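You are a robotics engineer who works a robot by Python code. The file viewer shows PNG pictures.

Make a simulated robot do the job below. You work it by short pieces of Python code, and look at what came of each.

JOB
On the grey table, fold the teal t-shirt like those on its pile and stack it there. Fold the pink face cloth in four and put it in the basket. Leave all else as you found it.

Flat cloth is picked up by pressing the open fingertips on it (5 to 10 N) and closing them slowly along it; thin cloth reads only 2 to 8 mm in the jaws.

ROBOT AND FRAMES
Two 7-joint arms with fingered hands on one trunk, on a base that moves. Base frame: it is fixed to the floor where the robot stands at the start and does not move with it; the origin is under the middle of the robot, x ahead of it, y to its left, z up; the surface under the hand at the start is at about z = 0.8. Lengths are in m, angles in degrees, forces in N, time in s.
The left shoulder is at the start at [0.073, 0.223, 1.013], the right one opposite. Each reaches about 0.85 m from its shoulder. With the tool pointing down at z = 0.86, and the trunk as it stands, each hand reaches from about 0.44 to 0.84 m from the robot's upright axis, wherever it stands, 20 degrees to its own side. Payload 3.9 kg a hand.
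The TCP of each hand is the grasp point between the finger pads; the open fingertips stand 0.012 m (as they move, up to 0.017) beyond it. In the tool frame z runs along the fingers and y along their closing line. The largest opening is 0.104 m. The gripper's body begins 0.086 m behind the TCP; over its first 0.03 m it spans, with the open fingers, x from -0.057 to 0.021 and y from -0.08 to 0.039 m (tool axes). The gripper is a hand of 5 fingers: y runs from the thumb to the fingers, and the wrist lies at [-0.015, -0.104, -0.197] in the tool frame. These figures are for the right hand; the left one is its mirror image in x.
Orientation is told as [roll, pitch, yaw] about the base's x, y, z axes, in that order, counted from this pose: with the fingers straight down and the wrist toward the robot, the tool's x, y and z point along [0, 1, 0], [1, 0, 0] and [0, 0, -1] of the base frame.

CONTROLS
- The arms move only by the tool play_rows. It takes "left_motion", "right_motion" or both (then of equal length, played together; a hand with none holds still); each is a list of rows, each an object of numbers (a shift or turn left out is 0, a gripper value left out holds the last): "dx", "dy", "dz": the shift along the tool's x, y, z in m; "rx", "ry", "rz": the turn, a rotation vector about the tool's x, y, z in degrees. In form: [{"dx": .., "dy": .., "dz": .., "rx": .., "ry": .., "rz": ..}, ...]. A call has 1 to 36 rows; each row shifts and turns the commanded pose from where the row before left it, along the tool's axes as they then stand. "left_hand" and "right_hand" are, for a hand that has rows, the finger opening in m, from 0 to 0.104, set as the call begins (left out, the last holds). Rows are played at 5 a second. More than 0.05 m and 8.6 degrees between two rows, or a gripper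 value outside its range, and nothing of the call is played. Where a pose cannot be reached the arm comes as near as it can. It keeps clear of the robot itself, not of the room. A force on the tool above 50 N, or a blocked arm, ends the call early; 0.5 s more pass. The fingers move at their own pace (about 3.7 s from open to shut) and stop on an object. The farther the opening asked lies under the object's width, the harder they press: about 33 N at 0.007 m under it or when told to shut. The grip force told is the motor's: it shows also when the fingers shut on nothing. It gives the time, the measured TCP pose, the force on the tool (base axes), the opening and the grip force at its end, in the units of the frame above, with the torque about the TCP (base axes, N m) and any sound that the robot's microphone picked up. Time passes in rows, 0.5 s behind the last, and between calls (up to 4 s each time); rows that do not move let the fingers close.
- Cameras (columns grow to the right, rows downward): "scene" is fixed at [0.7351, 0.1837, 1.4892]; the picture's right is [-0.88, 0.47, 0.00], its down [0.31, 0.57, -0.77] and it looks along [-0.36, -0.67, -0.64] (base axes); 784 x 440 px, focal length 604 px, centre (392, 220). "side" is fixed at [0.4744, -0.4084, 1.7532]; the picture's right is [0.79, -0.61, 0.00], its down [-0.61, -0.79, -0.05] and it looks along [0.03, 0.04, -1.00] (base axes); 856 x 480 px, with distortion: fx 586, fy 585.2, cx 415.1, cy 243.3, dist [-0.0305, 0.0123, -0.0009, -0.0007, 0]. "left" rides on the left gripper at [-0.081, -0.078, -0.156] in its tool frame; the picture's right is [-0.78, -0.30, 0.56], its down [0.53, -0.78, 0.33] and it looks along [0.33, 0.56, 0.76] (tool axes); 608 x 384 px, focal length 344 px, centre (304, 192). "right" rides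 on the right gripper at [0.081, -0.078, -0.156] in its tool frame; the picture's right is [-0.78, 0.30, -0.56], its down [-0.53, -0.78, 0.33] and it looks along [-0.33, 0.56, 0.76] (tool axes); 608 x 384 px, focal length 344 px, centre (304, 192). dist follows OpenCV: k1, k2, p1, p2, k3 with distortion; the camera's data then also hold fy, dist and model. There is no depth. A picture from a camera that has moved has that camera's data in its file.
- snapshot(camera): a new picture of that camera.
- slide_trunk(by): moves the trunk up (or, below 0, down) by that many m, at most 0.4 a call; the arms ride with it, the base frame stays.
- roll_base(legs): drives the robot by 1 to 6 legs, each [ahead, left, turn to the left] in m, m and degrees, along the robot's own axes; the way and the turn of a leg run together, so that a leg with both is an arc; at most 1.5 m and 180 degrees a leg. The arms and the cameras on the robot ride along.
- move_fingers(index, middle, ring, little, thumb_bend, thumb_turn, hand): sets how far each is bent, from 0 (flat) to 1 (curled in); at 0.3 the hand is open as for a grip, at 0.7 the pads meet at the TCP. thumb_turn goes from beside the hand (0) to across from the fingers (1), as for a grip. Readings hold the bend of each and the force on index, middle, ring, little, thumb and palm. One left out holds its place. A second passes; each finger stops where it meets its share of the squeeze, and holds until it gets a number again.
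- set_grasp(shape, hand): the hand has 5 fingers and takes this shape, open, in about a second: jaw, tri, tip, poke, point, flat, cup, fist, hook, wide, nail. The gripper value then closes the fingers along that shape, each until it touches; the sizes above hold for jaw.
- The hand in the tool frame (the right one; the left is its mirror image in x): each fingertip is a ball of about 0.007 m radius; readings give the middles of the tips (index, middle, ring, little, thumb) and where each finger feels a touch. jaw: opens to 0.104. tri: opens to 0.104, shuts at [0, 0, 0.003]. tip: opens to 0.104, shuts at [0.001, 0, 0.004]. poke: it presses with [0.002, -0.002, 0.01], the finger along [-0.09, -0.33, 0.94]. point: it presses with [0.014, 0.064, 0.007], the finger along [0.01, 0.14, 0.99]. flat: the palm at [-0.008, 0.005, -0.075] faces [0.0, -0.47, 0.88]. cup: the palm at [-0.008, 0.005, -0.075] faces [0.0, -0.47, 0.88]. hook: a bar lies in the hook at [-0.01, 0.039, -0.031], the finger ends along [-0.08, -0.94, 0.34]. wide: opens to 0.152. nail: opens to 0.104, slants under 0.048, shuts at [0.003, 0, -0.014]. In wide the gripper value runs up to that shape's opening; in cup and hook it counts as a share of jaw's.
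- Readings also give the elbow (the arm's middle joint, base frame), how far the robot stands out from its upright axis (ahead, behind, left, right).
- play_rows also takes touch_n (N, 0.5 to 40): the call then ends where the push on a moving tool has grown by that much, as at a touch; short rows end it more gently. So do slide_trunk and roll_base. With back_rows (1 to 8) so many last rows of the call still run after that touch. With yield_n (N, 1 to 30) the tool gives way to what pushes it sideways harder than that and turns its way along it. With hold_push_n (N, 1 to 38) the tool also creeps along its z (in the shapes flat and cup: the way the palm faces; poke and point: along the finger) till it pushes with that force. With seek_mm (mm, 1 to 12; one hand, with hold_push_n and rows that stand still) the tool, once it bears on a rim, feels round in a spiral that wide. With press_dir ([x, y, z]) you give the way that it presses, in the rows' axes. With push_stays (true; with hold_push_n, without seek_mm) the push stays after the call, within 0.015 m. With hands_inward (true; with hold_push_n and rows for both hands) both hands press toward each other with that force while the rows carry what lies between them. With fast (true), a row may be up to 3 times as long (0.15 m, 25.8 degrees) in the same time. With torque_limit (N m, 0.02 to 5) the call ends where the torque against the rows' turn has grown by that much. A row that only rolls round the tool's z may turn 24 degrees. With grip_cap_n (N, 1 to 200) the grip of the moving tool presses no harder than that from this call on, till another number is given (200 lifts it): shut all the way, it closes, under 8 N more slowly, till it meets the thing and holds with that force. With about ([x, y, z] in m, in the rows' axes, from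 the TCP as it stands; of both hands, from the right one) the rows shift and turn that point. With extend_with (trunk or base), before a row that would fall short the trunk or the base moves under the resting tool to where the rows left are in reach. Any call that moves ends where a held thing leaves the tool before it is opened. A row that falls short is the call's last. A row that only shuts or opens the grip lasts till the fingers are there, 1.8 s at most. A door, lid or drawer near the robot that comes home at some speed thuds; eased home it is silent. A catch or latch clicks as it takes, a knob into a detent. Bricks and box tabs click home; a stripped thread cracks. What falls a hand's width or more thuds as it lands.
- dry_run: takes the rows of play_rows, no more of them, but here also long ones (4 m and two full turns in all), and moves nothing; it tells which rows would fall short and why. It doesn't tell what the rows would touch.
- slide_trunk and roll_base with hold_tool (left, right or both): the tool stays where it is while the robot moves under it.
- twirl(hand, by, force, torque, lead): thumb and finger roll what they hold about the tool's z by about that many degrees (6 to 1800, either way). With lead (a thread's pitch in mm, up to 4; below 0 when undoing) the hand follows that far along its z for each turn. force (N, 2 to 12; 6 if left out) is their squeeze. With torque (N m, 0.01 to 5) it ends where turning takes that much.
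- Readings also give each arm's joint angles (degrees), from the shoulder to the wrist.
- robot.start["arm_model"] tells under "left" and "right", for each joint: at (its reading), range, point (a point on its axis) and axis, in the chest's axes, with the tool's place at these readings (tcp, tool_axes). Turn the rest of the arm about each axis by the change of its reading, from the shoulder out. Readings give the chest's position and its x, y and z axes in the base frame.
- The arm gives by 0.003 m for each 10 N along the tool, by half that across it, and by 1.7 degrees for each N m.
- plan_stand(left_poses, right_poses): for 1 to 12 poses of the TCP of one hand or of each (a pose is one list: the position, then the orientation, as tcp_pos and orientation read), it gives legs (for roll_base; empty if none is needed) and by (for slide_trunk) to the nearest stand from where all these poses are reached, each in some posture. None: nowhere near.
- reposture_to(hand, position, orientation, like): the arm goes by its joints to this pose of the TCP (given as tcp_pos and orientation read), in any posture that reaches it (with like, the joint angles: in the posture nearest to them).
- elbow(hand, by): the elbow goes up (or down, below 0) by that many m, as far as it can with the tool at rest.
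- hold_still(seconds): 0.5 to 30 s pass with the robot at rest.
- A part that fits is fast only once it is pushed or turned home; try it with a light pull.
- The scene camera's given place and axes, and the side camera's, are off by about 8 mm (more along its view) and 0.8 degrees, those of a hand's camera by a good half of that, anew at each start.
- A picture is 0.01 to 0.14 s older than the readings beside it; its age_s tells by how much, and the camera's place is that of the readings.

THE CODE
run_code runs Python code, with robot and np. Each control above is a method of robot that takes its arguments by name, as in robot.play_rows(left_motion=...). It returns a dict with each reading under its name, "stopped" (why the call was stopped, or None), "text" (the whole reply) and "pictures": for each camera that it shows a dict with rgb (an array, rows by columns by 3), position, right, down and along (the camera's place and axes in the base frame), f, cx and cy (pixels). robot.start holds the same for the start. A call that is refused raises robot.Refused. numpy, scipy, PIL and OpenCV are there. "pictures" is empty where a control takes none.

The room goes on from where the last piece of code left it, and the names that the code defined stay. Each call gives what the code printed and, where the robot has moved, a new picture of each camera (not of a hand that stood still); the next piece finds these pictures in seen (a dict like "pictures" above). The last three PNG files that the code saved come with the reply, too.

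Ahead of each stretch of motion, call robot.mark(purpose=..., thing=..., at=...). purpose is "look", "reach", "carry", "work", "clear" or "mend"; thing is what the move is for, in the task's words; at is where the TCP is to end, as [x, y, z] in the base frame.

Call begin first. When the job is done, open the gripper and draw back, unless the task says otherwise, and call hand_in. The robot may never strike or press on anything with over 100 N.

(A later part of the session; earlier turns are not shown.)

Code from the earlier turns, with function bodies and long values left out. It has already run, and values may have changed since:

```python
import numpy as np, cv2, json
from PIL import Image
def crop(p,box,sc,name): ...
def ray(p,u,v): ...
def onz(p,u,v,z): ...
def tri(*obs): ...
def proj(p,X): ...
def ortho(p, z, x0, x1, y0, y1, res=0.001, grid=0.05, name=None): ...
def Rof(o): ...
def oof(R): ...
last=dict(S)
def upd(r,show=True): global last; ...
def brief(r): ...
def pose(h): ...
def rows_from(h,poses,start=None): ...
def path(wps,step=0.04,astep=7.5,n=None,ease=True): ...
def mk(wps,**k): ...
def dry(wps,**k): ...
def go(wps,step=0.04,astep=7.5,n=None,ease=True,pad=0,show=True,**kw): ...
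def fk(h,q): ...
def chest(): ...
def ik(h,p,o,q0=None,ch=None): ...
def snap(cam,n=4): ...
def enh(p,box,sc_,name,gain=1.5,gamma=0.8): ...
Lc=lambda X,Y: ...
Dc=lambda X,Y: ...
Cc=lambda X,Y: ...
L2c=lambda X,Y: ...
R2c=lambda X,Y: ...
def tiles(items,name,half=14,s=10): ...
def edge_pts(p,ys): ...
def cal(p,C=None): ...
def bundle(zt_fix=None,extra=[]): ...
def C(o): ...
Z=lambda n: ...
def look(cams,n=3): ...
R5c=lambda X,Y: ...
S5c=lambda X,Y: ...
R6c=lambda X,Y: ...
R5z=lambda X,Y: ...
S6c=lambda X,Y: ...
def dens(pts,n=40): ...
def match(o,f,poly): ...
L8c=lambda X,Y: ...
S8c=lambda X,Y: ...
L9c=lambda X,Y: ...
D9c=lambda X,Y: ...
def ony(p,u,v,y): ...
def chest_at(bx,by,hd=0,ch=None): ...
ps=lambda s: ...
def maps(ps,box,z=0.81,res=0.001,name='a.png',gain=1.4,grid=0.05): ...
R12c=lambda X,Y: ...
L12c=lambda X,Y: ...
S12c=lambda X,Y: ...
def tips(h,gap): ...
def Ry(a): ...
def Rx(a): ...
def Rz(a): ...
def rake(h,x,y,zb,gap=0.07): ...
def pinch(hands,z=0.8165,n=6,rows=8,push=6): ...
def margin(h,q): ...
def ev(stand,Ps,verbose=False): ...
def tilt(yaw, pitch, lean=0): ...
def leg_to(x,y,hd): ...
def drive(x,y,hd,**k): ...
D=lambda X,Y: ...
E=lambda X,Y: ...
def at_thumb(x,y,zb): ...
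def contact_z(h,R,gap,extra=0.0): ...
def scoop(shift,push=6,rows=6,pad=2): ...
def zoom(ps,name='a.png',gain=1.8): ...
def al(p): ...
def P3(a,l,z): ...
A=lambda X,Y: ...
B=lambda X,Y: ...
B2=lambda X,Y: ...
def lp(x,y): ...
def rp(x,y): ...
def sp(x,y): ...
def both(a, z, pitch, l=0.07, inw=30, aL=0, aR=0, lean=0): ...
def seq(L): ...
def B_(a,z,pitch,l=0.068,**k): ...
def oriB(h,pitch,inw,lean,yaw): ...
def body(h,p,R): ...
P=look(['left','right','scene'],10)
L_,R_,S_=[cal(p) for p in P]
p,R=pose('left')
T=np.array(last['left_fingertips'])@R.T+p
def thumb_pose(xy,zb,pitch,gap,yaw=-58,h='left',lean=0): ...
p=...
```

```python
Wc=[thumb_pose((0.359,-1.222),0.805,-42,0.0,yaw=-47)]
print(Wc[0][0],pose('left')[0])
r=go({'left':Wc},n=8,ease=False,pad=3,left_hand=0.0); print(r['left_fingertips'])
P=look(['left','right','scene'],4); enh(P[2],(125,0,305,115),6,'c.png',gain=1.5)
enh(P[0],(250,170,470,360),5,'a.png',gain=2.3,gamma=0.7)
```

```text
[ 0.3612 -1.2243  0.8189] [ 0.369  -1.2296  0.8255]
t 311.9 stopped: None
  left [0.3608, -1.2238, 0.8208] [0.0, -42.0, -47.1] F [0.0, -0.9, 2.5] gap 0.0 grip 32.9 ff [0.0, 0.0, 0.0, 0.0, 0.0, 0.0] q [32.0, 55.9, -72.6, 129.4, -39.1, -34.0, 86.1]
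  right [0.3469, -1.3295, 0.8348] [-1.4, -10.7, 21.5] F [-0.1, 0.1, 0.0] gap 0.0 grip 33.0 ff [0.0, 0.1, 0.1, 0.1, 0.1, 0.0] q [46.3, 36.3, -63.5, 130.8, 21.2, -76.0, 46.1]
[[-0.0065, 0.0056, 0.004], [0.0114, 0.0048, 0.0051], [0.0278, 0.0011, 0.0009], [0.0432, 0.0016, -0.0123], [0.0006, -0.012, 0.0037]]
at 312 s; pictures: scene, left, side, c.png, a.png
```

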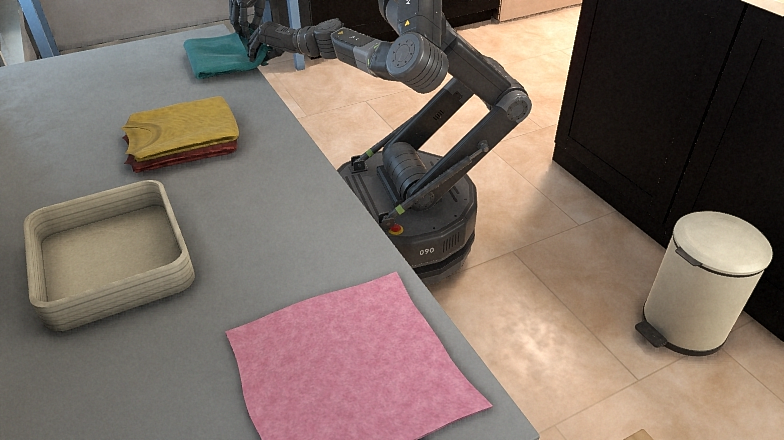

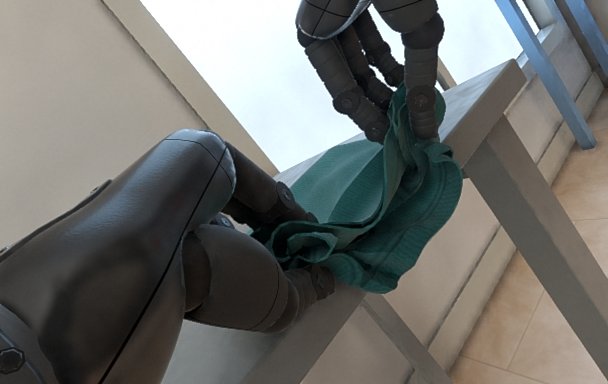

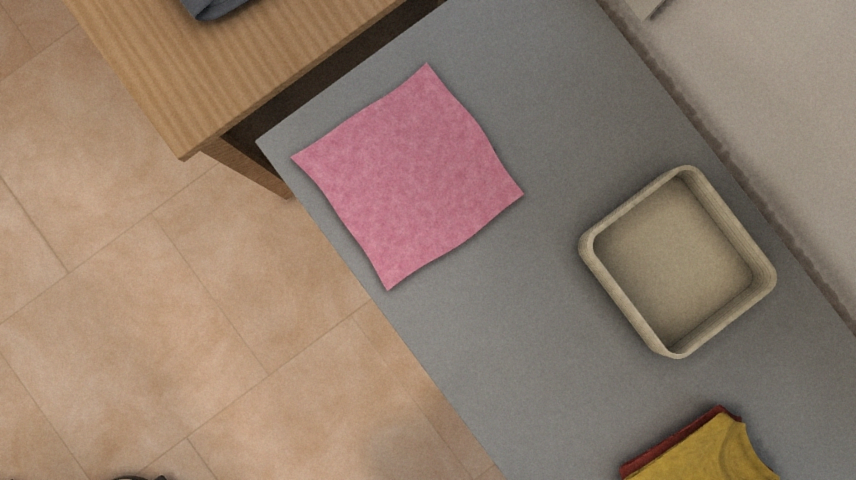

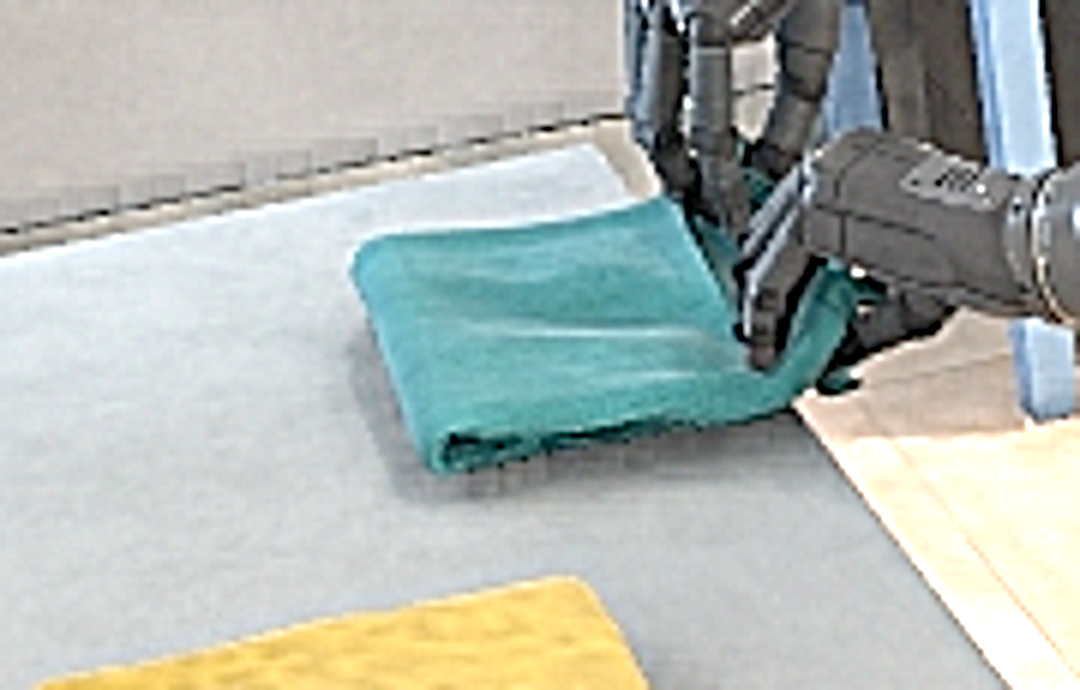

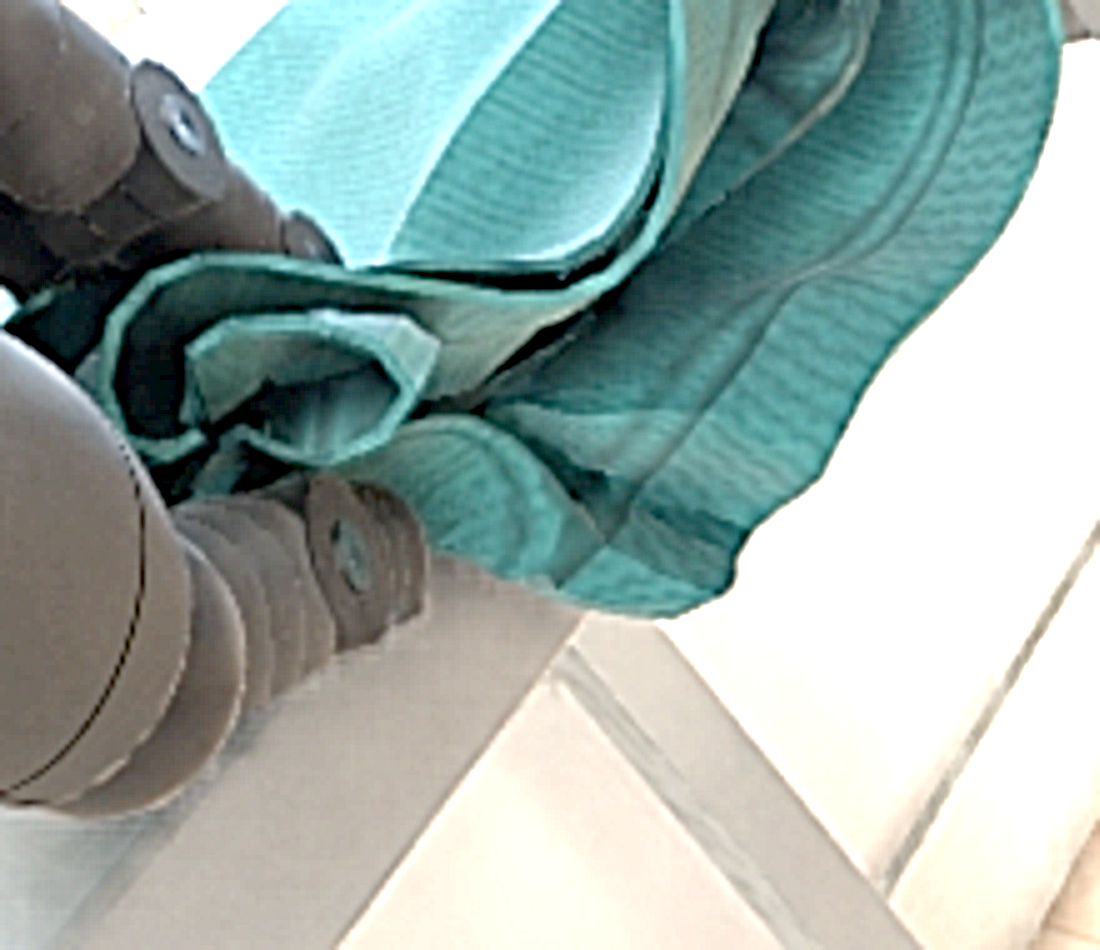

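```python
robot.mark(purpose='carry',thing='teal t-shirt',at=[0.385,-1.27,0.89])
w={'left':[((0.364,-1.215,0.845),(0,-36,-46)),((0.388,-1.211,0.89),oriB('left',-16,36,5,-7))],'right':[((0.350,-1.330,0.847),pose('right')[1]),((0.374,-1.332,0.89),oriB('right',-10,28,4,-7))]}
t=robot.dry_run(**mk(w))['text']; print(t[:100])
if t.startswith('every'):
    r=go(w,step=0.012,astep=5); print(r['left_fingertips'],r['right_fingertips'])
    P=look(['left','right','scene'],4); enh(P[2],(125,0,305,115),6,'c.png',gain=1.5)
    Image.fromarray(np.clip(np.hstack([cv2.resize(p['rgb'],None,fx=1.5,fy=1.5,interpolation=cv2.INTER_CUBIC) for p in P[:2]])*1.6,0,255).astype(np.uint8)).save('b.png')
```

```text
every row is in reach
left fingertips at the last pose, as now bent (base frame): [[0.389, -1.22, 0.
t 314.1 stopped: None
  left [0.3883, -1.2117, 0.8885] [5.7, -15.5, -44.5] F [-0.4, -4.4, 0.0] gap 0.0 grip 33.6 ff [0.1, 0.0, 0.1, 0.0, 0.0, 0.1] q [70.6, 51.0, -80.3, 135.8, 27.4, -65.3, 56.3]
  right [0.3739, -1.3304, 0.8904] [-1.2, -10.7, 21.6] F [0.0, 4.4, -0.1] gap 0.0 grip 32.7 ff [0.0, 0.1, 0.0, 0.0, 0.0, 0.0] q [54.4, 33.5, -58.5, 129.0, 31.4, -81.3, 43.7]
[[-0.006, 0.0057, 0.0043], [0.0134, 0.0047, 0.006], [0.0278, 0.0011, 0.0009], [0.0432, 0.0016, -0.0123], [0.0004, -0.0112, 0.0033]] [[0.0067, 0.0094, 0.0057], [-0.0122, 0.01, 0.0039], [-0.0264, 0.0033, 0.0002], [-0.0415, 0.0036, -0.0119], [0.0013, -0.0068, 0.0025]]
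at 314 s; pictures: scene, right, left, side, c.png, b.png
```

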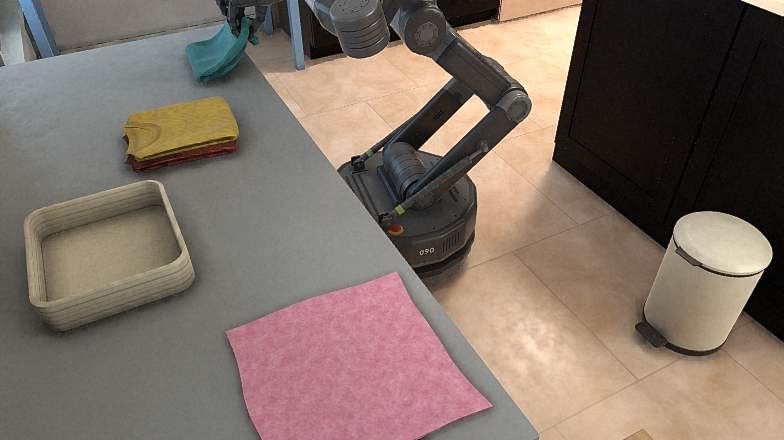

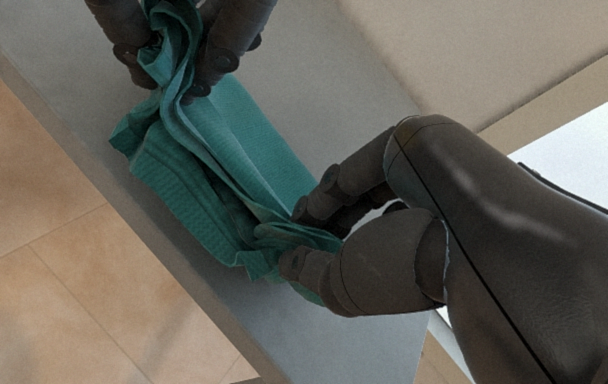

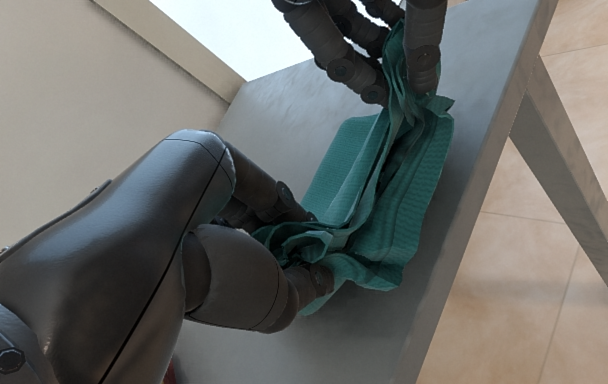

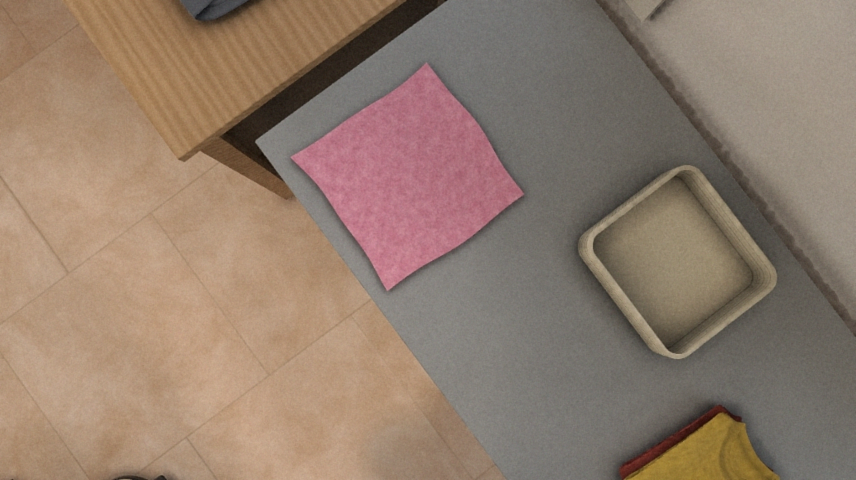

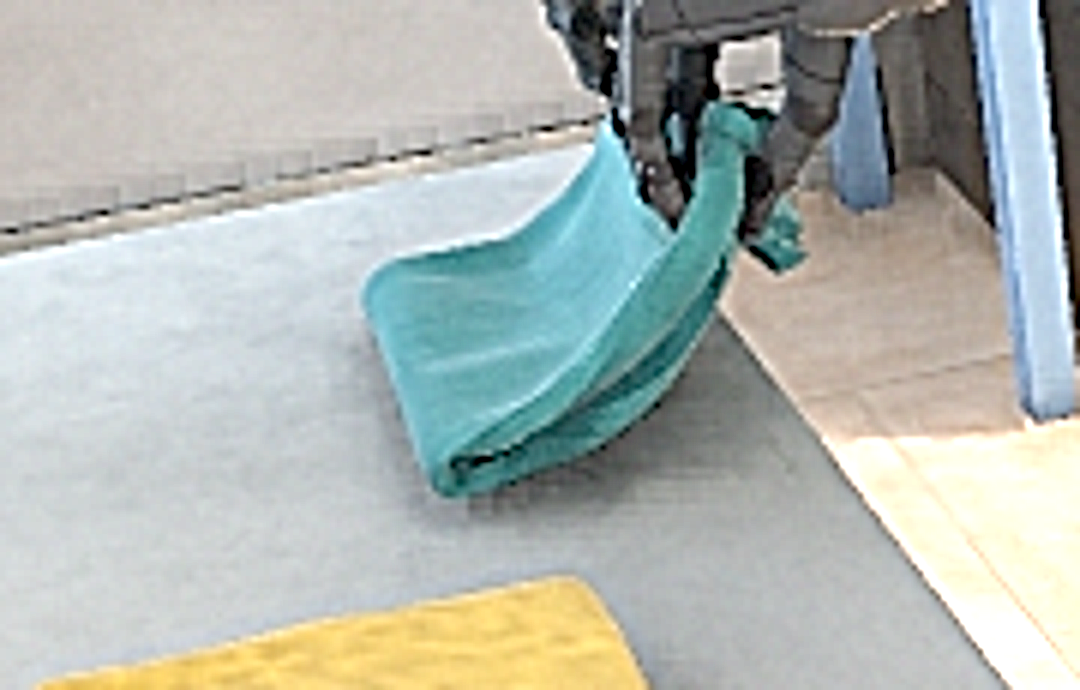

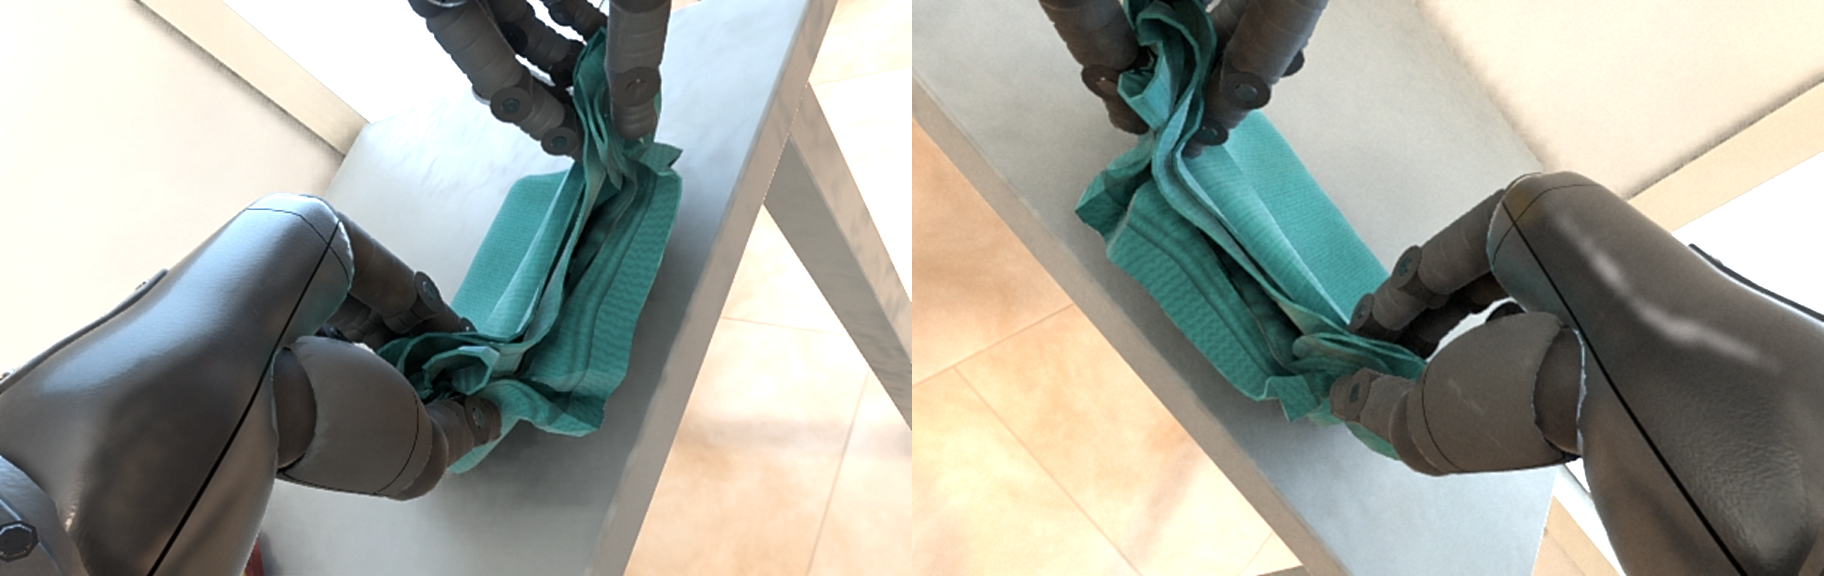

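```python
def pair(c,yaw,pitch,half=0.057,dzl=0,dal=0):
    n=np.array([-np.sin(np.radians(yaw)),np.cos(np.radians(yaw)),0]); u=np.array([n[1],-n[0],0]); c=np.array(c,float)
    return {'left':(c+half*n+[0,0,dzl]+dal*u,oriB('left',pitch-4,36,5,yaw)),'right':(c-half*n-[0,0,dzl]-dal*u,oriB('right',pitch,30,5,yaw))}
w=seq([pair((0.392,-1.272,0.935),-7,-7),pair((0.392,-1.272,1.0),-7,-3),pair((0.380,-1.272,1.062),-7,0)])
t=robot.dry_run(**mk(w))['text']; print(t[:200])
lay=seq([pair((0.52,-0.95,1.04),-5,0),pair((0.61,-0.958,0.98),-5,15),pair((0.695,-0.965,0.875),-5,40),pair((0.73,-0.968,0.89),-5,35)])
for st in [(0.10,-0.915,-5),(0.12,-0.915,-5),(0.14,-0.917,-5)]: print(st,ev(st,lay,True))
if t.startswith('every'):
    robot.mark(purpose='carry',thing='teal t-shirt',at=[0.695,-0.965,0.875])
    r=go(w,step=0.025,astep=5); print(r['left_fingertips'],r['right_fingertips'])
    P=look(['left','right','scene'],4); enh(P[2],(125,0,305,115),6,'c.png',gain=1.5)
    Image.fromarray(np.clip(np.hstack([cv2.resize(p['rgb'],None,fx=1.5,fy=1.5,interpolation=cv2.INTER_CUBIC) for p in P[:2]])*1.6,0,255).astype(np.uint8)).save('b.png')
```

```text
every row is in reach
left fingertips at the last pose, as now bent (base frame): [[0.387, -1.223, 1.059], [0.399, -1.209, 1.057], [0.406, -1.195, 1.061], [0.417, -1.183, 1.073], [0.379, -1.207, 1.058
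left [ 0.525  -0.8932  1.04  ] [ 83.  38. -55. 125.  68. -87.  44.] 0.0 [ 0.4326 -0.5304  1.0778]
left [ 0.615  -0.9012  0.98  ] [ 79.  30. -57.  96.  74. -83.  26.] 0.0 [ 0.4474 -0.5694  1.0542]
left [ 0.7    -0.9082  0.875 ] [ 83.   4. -56.  26.  80. -88.  -8.] 0.0 [ 0.4738 -0.7177  1.0672]
left [ 0.735  -0.9112  0.89  ] [ 90.  -4. -55.   7.  78. -83. -19.] 0.5 [ 0.4721 -0.7604  1.1069]
right [ 0.515  -1.0068  1.04  ] [ 84.  36. -55. 123.  69. -91.  50.] 0.0 [ 0.3677 -1.3404  1.0843]
right [ 0.605  -1.0148  0.98  ] [ 80.  29. -58.  94.  74. -87.  32.] 0.0 [ 0.3883 -1.3042  1.0607]
right [ 0.69   -1.0218  0.875 ] [ 88.  -4. -56.   8.  77. -89. -10.] 0.03 [ 0.4394 -1.1244  1.097 ]
right [ 0.725  -1.0248  0.89  ] [ 90.  -5. -53.   7.  74. -84. -12.] 1.11 [ 0.4401 -1.124   1.1089]
(0.1, -0.915, -5) -16.90854184249737
left [ 0.525  -0.8932  1.04  ] [ 83.  38. -54. 129.  68. -89.  47.] 0.0 [ 0.4522 -0.5291  1.0798]
left [ 0.615  -0.9012  0.98  ] [ 79.  31. -57. 101.  74. -84.  30.] 0.0 [ 0.4636 -0.5617  1.0525]
left [ 0.7    -0.9082  0.875 ] [ 79.  10. -58.  42.  81. -89.   0.] 0.0 [ 0.4903 -0.6833  1.0463]
left [ 0.735  -0.9112  0.89  ] [ 84.   5. -58.  30.  80. -85.  -7.] 0.0 [ 0.4953 -0.7107  1.0733]
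right [ 0.515  -1.0068  1.04  ] [ 84.  37. -55. 127.  70. -92.  53.] 0.0 [ 0.3845 -1.3448  1.0865]
right [ 0.605  -1.0148  0.98  ] [ 80.  31. -58.  99.  74. -87.  36.] 0.0 [ 0.4018 -1.3141  1.0592]
right [ 0.69   -1.0218  0.875 ] [ 81.   7. -59.  36.  80. -91.   4.] 0.0 [ 0.4499 -1.1887  1.057 ]
right [ 0.725  -1.0248  0.89  ] [ 87.   0. -59.  19.  79. -87.  -6.] 0.0 [ 0.4589 -1.1511  1.0911]
(0.12, -0.915, -5) 4.093179705562857
left [ 0.525  -0.8932  1.04  ] [ 84.  38. -54. 133.  69. -90.  51.] 0.0 [ 0.4713 -0.5289  1.0826]
left [ 0.615  -0.9012  0.98  ] [ 78.  33. -57. 106.  74. -84.  33.] 0.0 [ 0.4793 -0.555   1.0515]
left [ 0.7    -0.9082  0.875 ] [ 77.  14. -58.  52.  82. -89.   6.] 0.0 [ 0.5052 -0.6603  1.0337]
left [ 0.735  -0.9112  0.89  ] [ 81.  11. -58.  44.  81. -86.   0.] 0.0 [ 0.5119 -0.6796  1.0545]
right [ 0.515  -1.0068  1.04  ] [ 85.  37. -55. 131.  71. -93.  57.] 0.0 [ 0.4034 -1.3487  1.0896]
right [ 0.605  -1.0148  0.98  ] [ 79.  32. -58. 104.  75. -88.  39.] 0.0 [ 0.4163 -1.3238  1.0584]
right [ 0.69   -1.0218  0.875 ] [ 78.  12. -60.  48.  82. -92.  11.] 0.0 [ 0.4608 -1.2179  1.0424]
right [ 0.725  -1.0248  0.89  ] [ 83.   8. -60.  38.  80. -89.   4.] 0.0 [ 0.4703 -1.1974  1.0652]
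(0.14, -0.917, -5) 11.355209266310185
t 316.3 stopped: None
  left [0.3868, -1.2147, 1.0627] [-1.8, -6.3, -43.0] F [0.1, -2.6, -0.6] gap 0.0 grip 32.8 ff [0.0, 0.1, 0.0, 0.1, 0.0, 0.0] q [96.0, 45.8, -65.2, 125.8, 75.1, -79.7, 48.1]
  right [0.3732, -1.33, 1.0616] [4.4, -2.6, 22.7] F [-0.5, 1.8, 0.3] gap 0.0 grip 32.4 ff [0.1, 0.0, 0.1, 0.1, 0.0, 0.1] q [79.0, 25.4, -44.8, 118.6, 65.1, -100.8, 44.1]
[[-0.0067, 0.0055, 0.0044], [0.0134, 0.0047, 0.006], [0.0277, 0.0006, 0.0006], [0.0432, 0.0016, -0.0123], [0.0004, -0.0112, 0.0033]] [[0.0067, 0.0094, 0.0057], [-0.0101, 0.0097, 0.0046], [-0.0264, 0.0033, 0.0002], [-0.0415, 0.0036, -0.0119], [0.0019, -0.0062, 0.0028]]
at 317 s; pictures: scene, right, left, side, c.png, b.png
```

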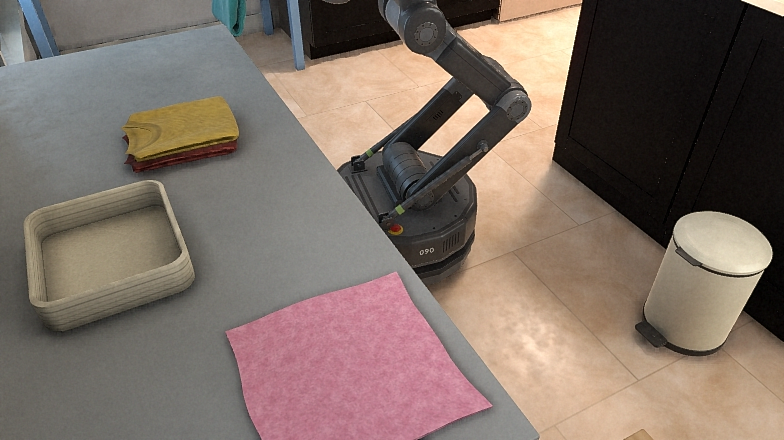

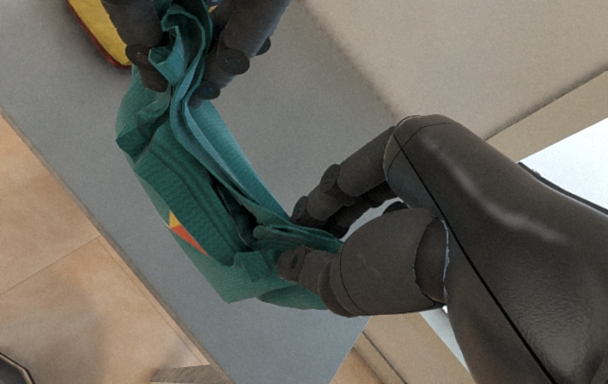

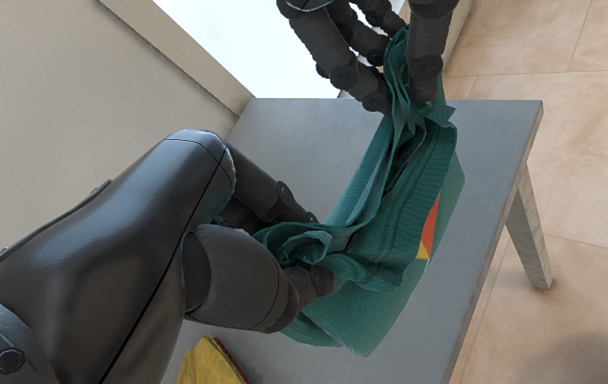

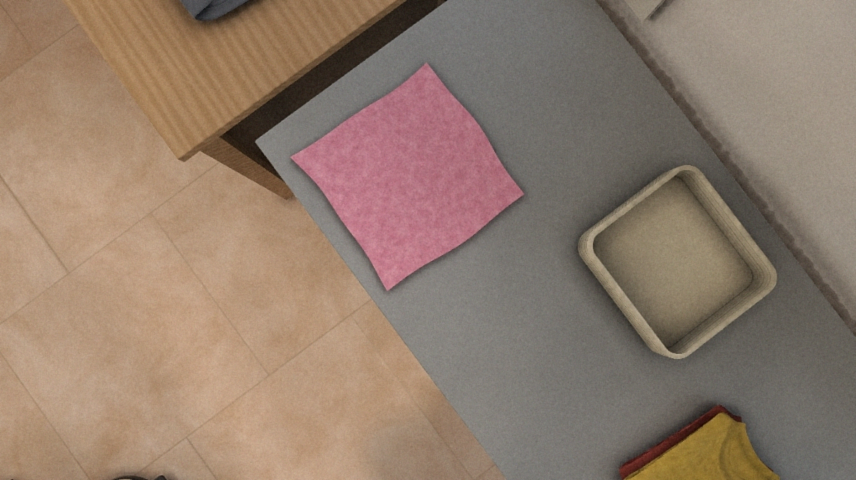

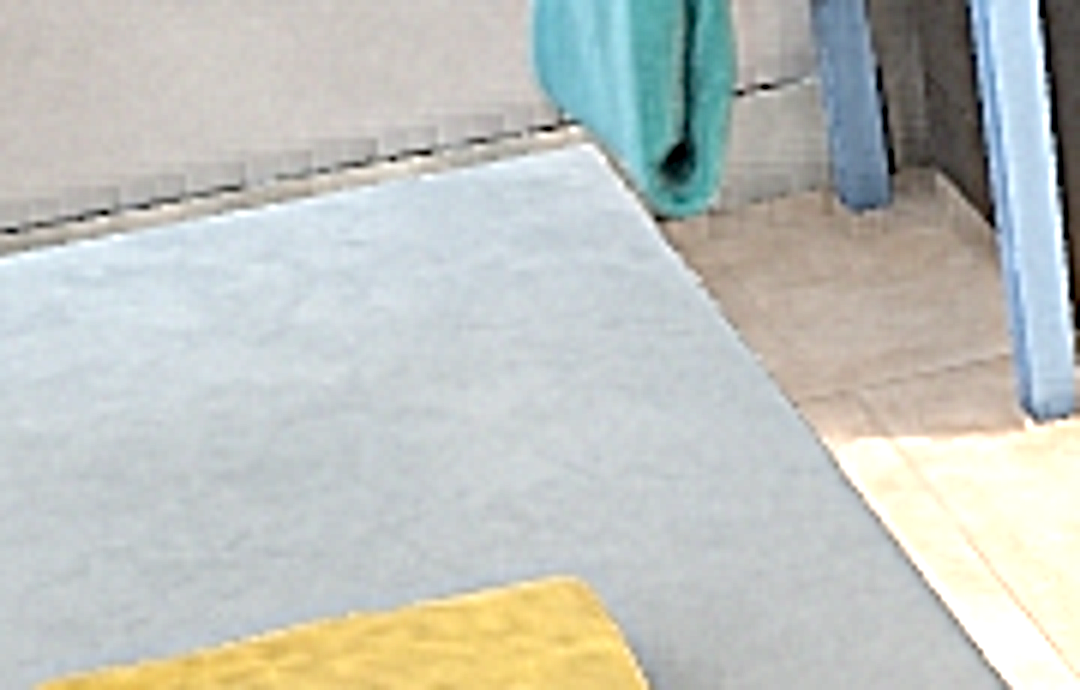

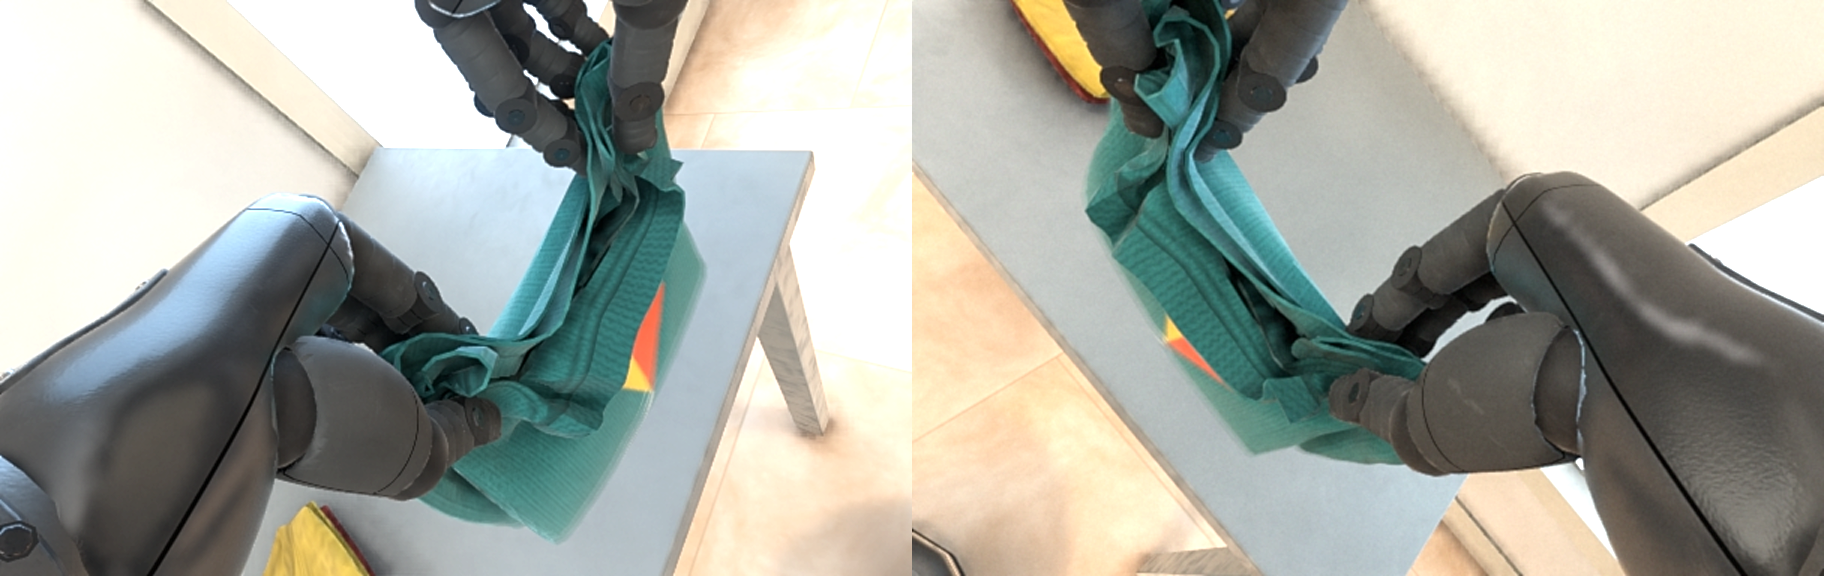

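```python
S_=cal(P[2]); print(ony(S_,237.5,35.8,-1.185),ony(S_,215,15,-1.36))
print(ev((0.135,-0.935,-6),lay))
r=drive(0.135,-0.935,-6); brief(r)
r=upd(robot.hold_still(seconds=1.0),False)
P=look(['left','right','scene','side'],4); enh(P[2],(100,0,300,180),5,'c.png',gain=1.4)
Image.fromarray(np.clip(np.hstack([cv2.resize(p['rgb'],None,fx=1.5,fy=1.5,interpolation=cv2.INTER_CUBIC) for p in P[:2]])*1.6,0,255).astype(np.uint8)).save('b.png')
```

```text
[ 0.4076 -1.185   0.8965] [ 0.4128 -1.36    0.8867]
10.251191654230599
base [0.1334, -0.9374, -6.4] None
t 320.2 stopped: None
  left [0.565, -0.9016, 1.062] [-1.9, -6.3, -39.0] F [0.0, -2.5, -0.6] gap 0.0 grip 33.0 ff [0.1, 0.0, 0.1, 0.1, 0.0, 0.0] q [96.0, 45.8, -65.2, 125.7, 75.1, -79.6, 48.0]
  right [0.5594, -1.0175, 1.0609] [4.4, -2.5, 26.7] F [-0.3, 1.7, 0.2] gap 0.0 grip 33.0 ff [0.0, 0.0, 0.1, 0.0, 0.0, 0.0] q [79.0, 25.3, -44.9, 118.5, 65.0, -100.7, 44.0]
at 322 s; pictures: scene, right, left, side, c.png, b.png
```

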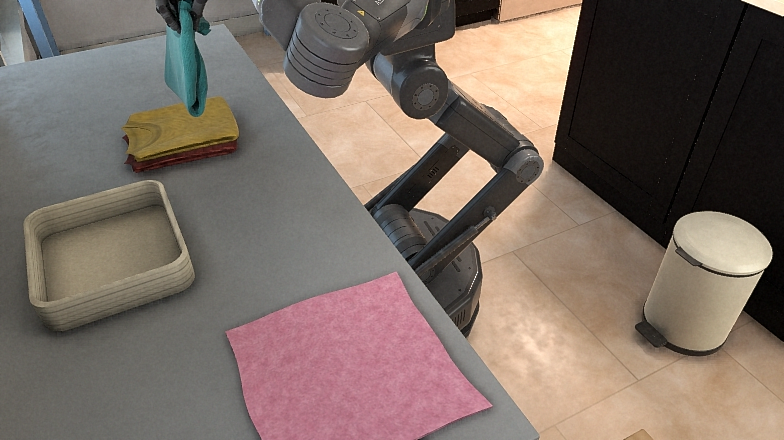

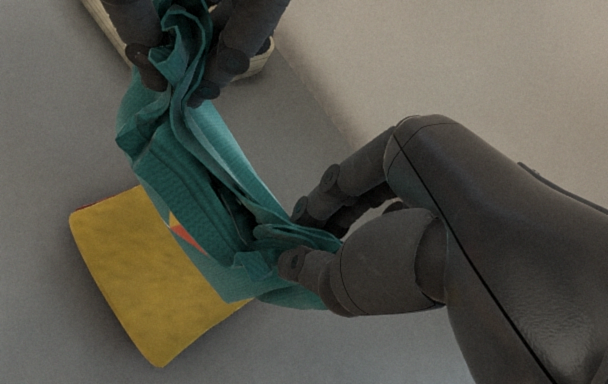

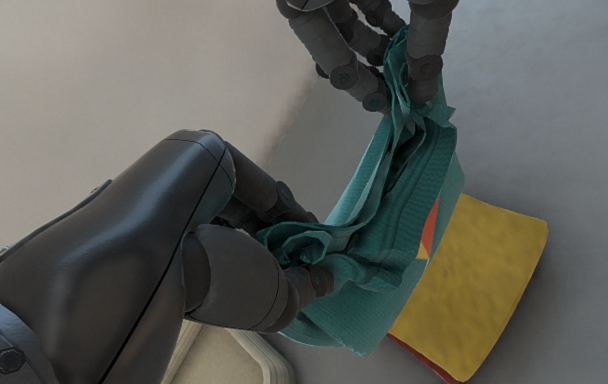

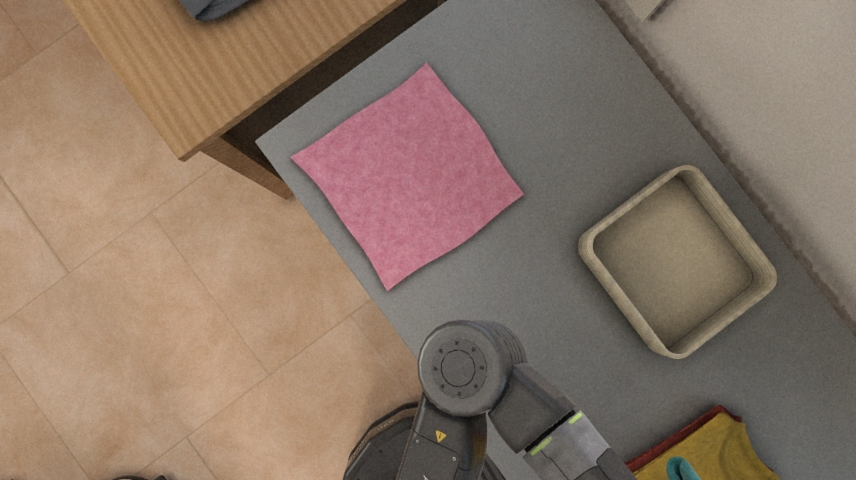

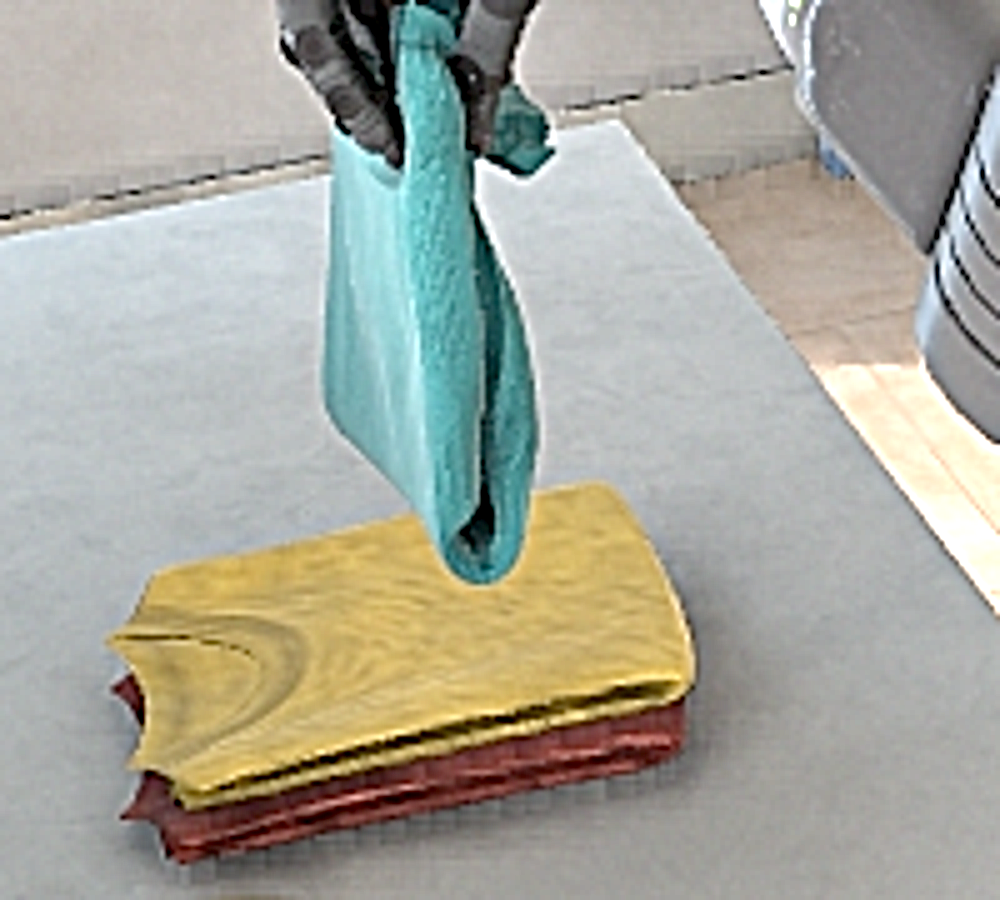

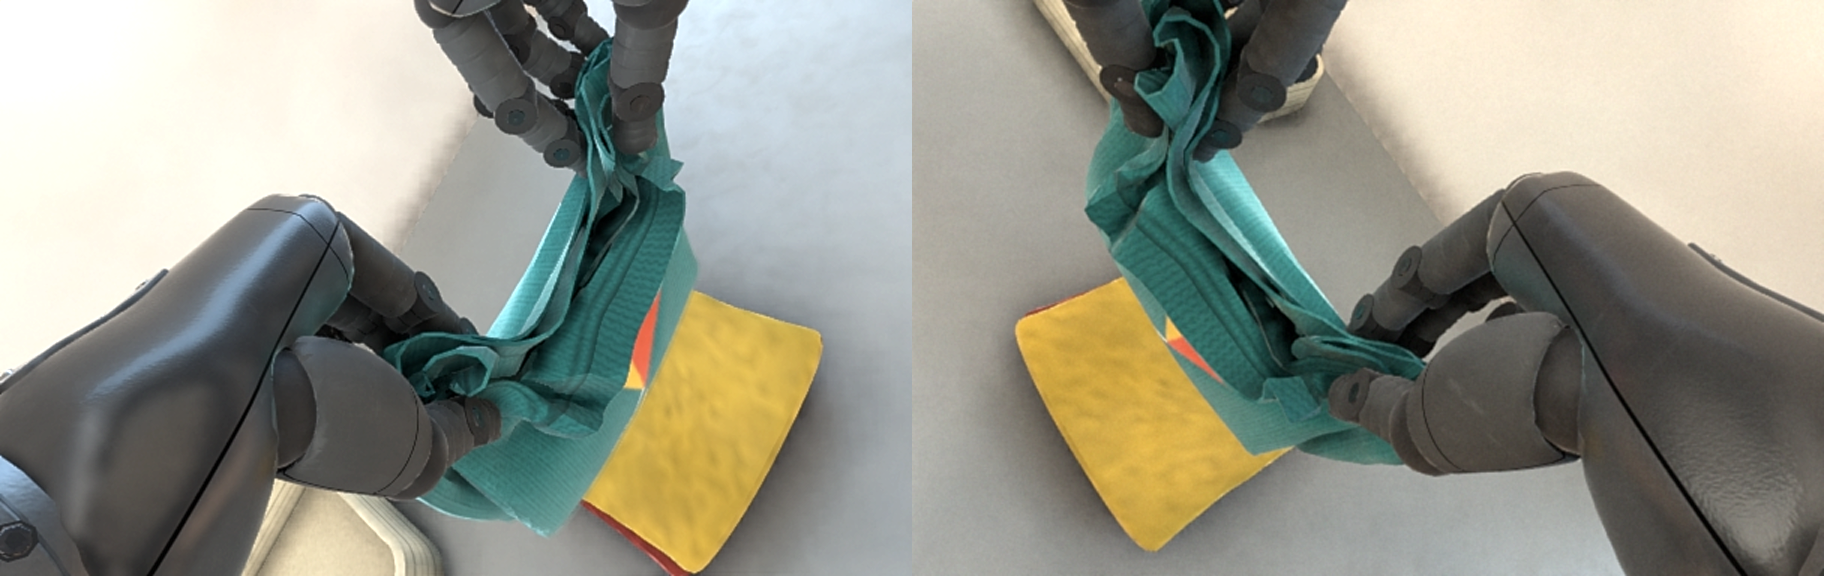

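```python
L_,R_,S_,D_=[cal(p) for p in P]
print('BL',tri((L_,365,357),(S_,197,116)),tri((L_,365,357),(S_,197,116),(D_,672,459)))
print('BR',tri((L_,465,175),(R_,228.7,302)),tri((L_,465,175),(R_,228.7,302),(S_,168,82)))
print('NL',tri((L_,462,381),(R_,70,215)),'NR',tri((L_,548,223),(R_,160,367)))
maps([P[0],P[1],P[2]],(0.45,0.78,-1.1,-0.8),z=0.832,res=0.0006,name='a.png',gain=1.3,grid=0.02)
```

```text
BL (array([ 0.5876, -0.8496,  0.9053]), [0.0025, 0.0025]) (array([ 0.59  , -0.8491,  0.9052]), [0.0046, 0.0015, 0.0043])
BR (array([ 0.5571, -1.023 ,  0.9391]), [0.0002, 0.0002]) (array([ 0.5865, -1.0395,  0.8866]), [0.0104, 0.0141, 0.017])
NL (array([ 0.5228, -0.8698,  0.8408]), [0.0005, 0.0005]) NR (array([ 0.5078, -1.0368,  0.837 ]), [0.0002, 0.0002])
at 322 s; pictures: a.png
```

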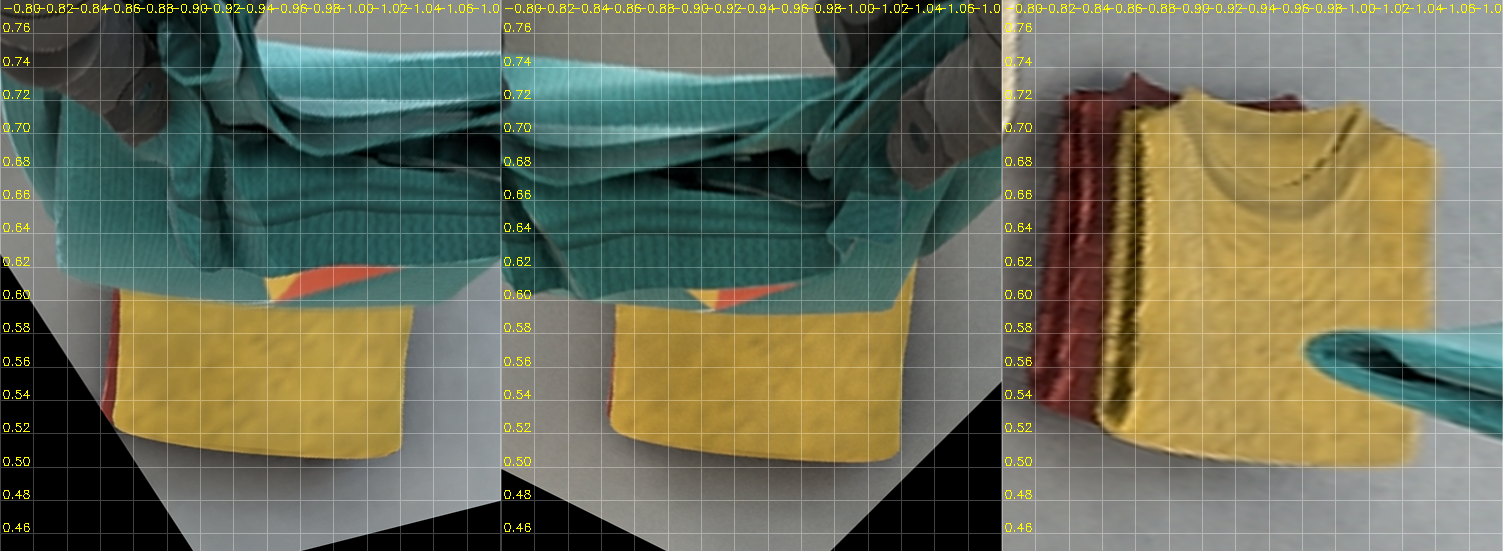

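```python
print([ony(S_,167,83,y) for y in (-1.02,-1.03,-1.04)],[ony(S_,197,116.4,y) for y in (-0.85,-0.86)])
w=seq([pair((0.525,-0.958,1.03),-5,18,dzl=-0.004)])
t=robot.dry_run(**mk(w))['text']; print(t[:200])
if t.startswith('every'):
    r=go(w,step=0.01,astep=3.5,pad=3)
    P=look(['left','right','scene','side'],4); enh(P[2],(100,0,300,180),5,'c.png',gain=1.4)
    Image.fromarray(np.clip(np.hstack([cv2.resize(p['rgb'],None,fx=1.5,fy=1.5,interpolation=cv2.INTER_CUBIC) for p in P[:2]])*1.6,0,255).astype(np.uint8)).save('b.png')
```

```text
[array([ 0.6075, -1.02  ,  0.9006]), array([ 0.6064, -1.03  ,  0.8958]), array([ 0.6053, -1.04  ,  0.8909])] [array([ 0.59  , -0.85  ,  0.9056]), array([ 0.5885, -0.86  ,  0.9   ])]
every row is in reach
left fingertips at the last pose, as now bent (base frame): [[0.529, -0.909, 1.023], [0.54, -0.895, 1.017], [0.548, -0.881, 1.02], [0.561, -0.869, 1.028], [0.521, -0.894, 1.024]]
t 323.4 stopped: None
  left [0.5302, -0.9016, 1.0257] [-12.5, 8.1, -41.3] F [0.0, -1.6, 0.1] gap 0.0 grip 32.6 ff [0.0, 0.0, 0.1, 0.1, 0.0, 0.1] q [92.2, 45.0, -65.6, 121.3, 88.7, -81.4, 46.5]
  right [0.5205, -1.0144, 1.0347] [13.4, 13.1, 25.8] F [-0.2, 0.9, -0.3] gap 0.0 grip 32.5 ff [0.0, 0.0, 0.1, 0.0, 0.1, 0.1] q [81.6, 27.5, -50.6, 114.6, 80.6, -100.6, 52.8]
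at 324 s; pictures: scene, right, left, side, c.png, b.png
```

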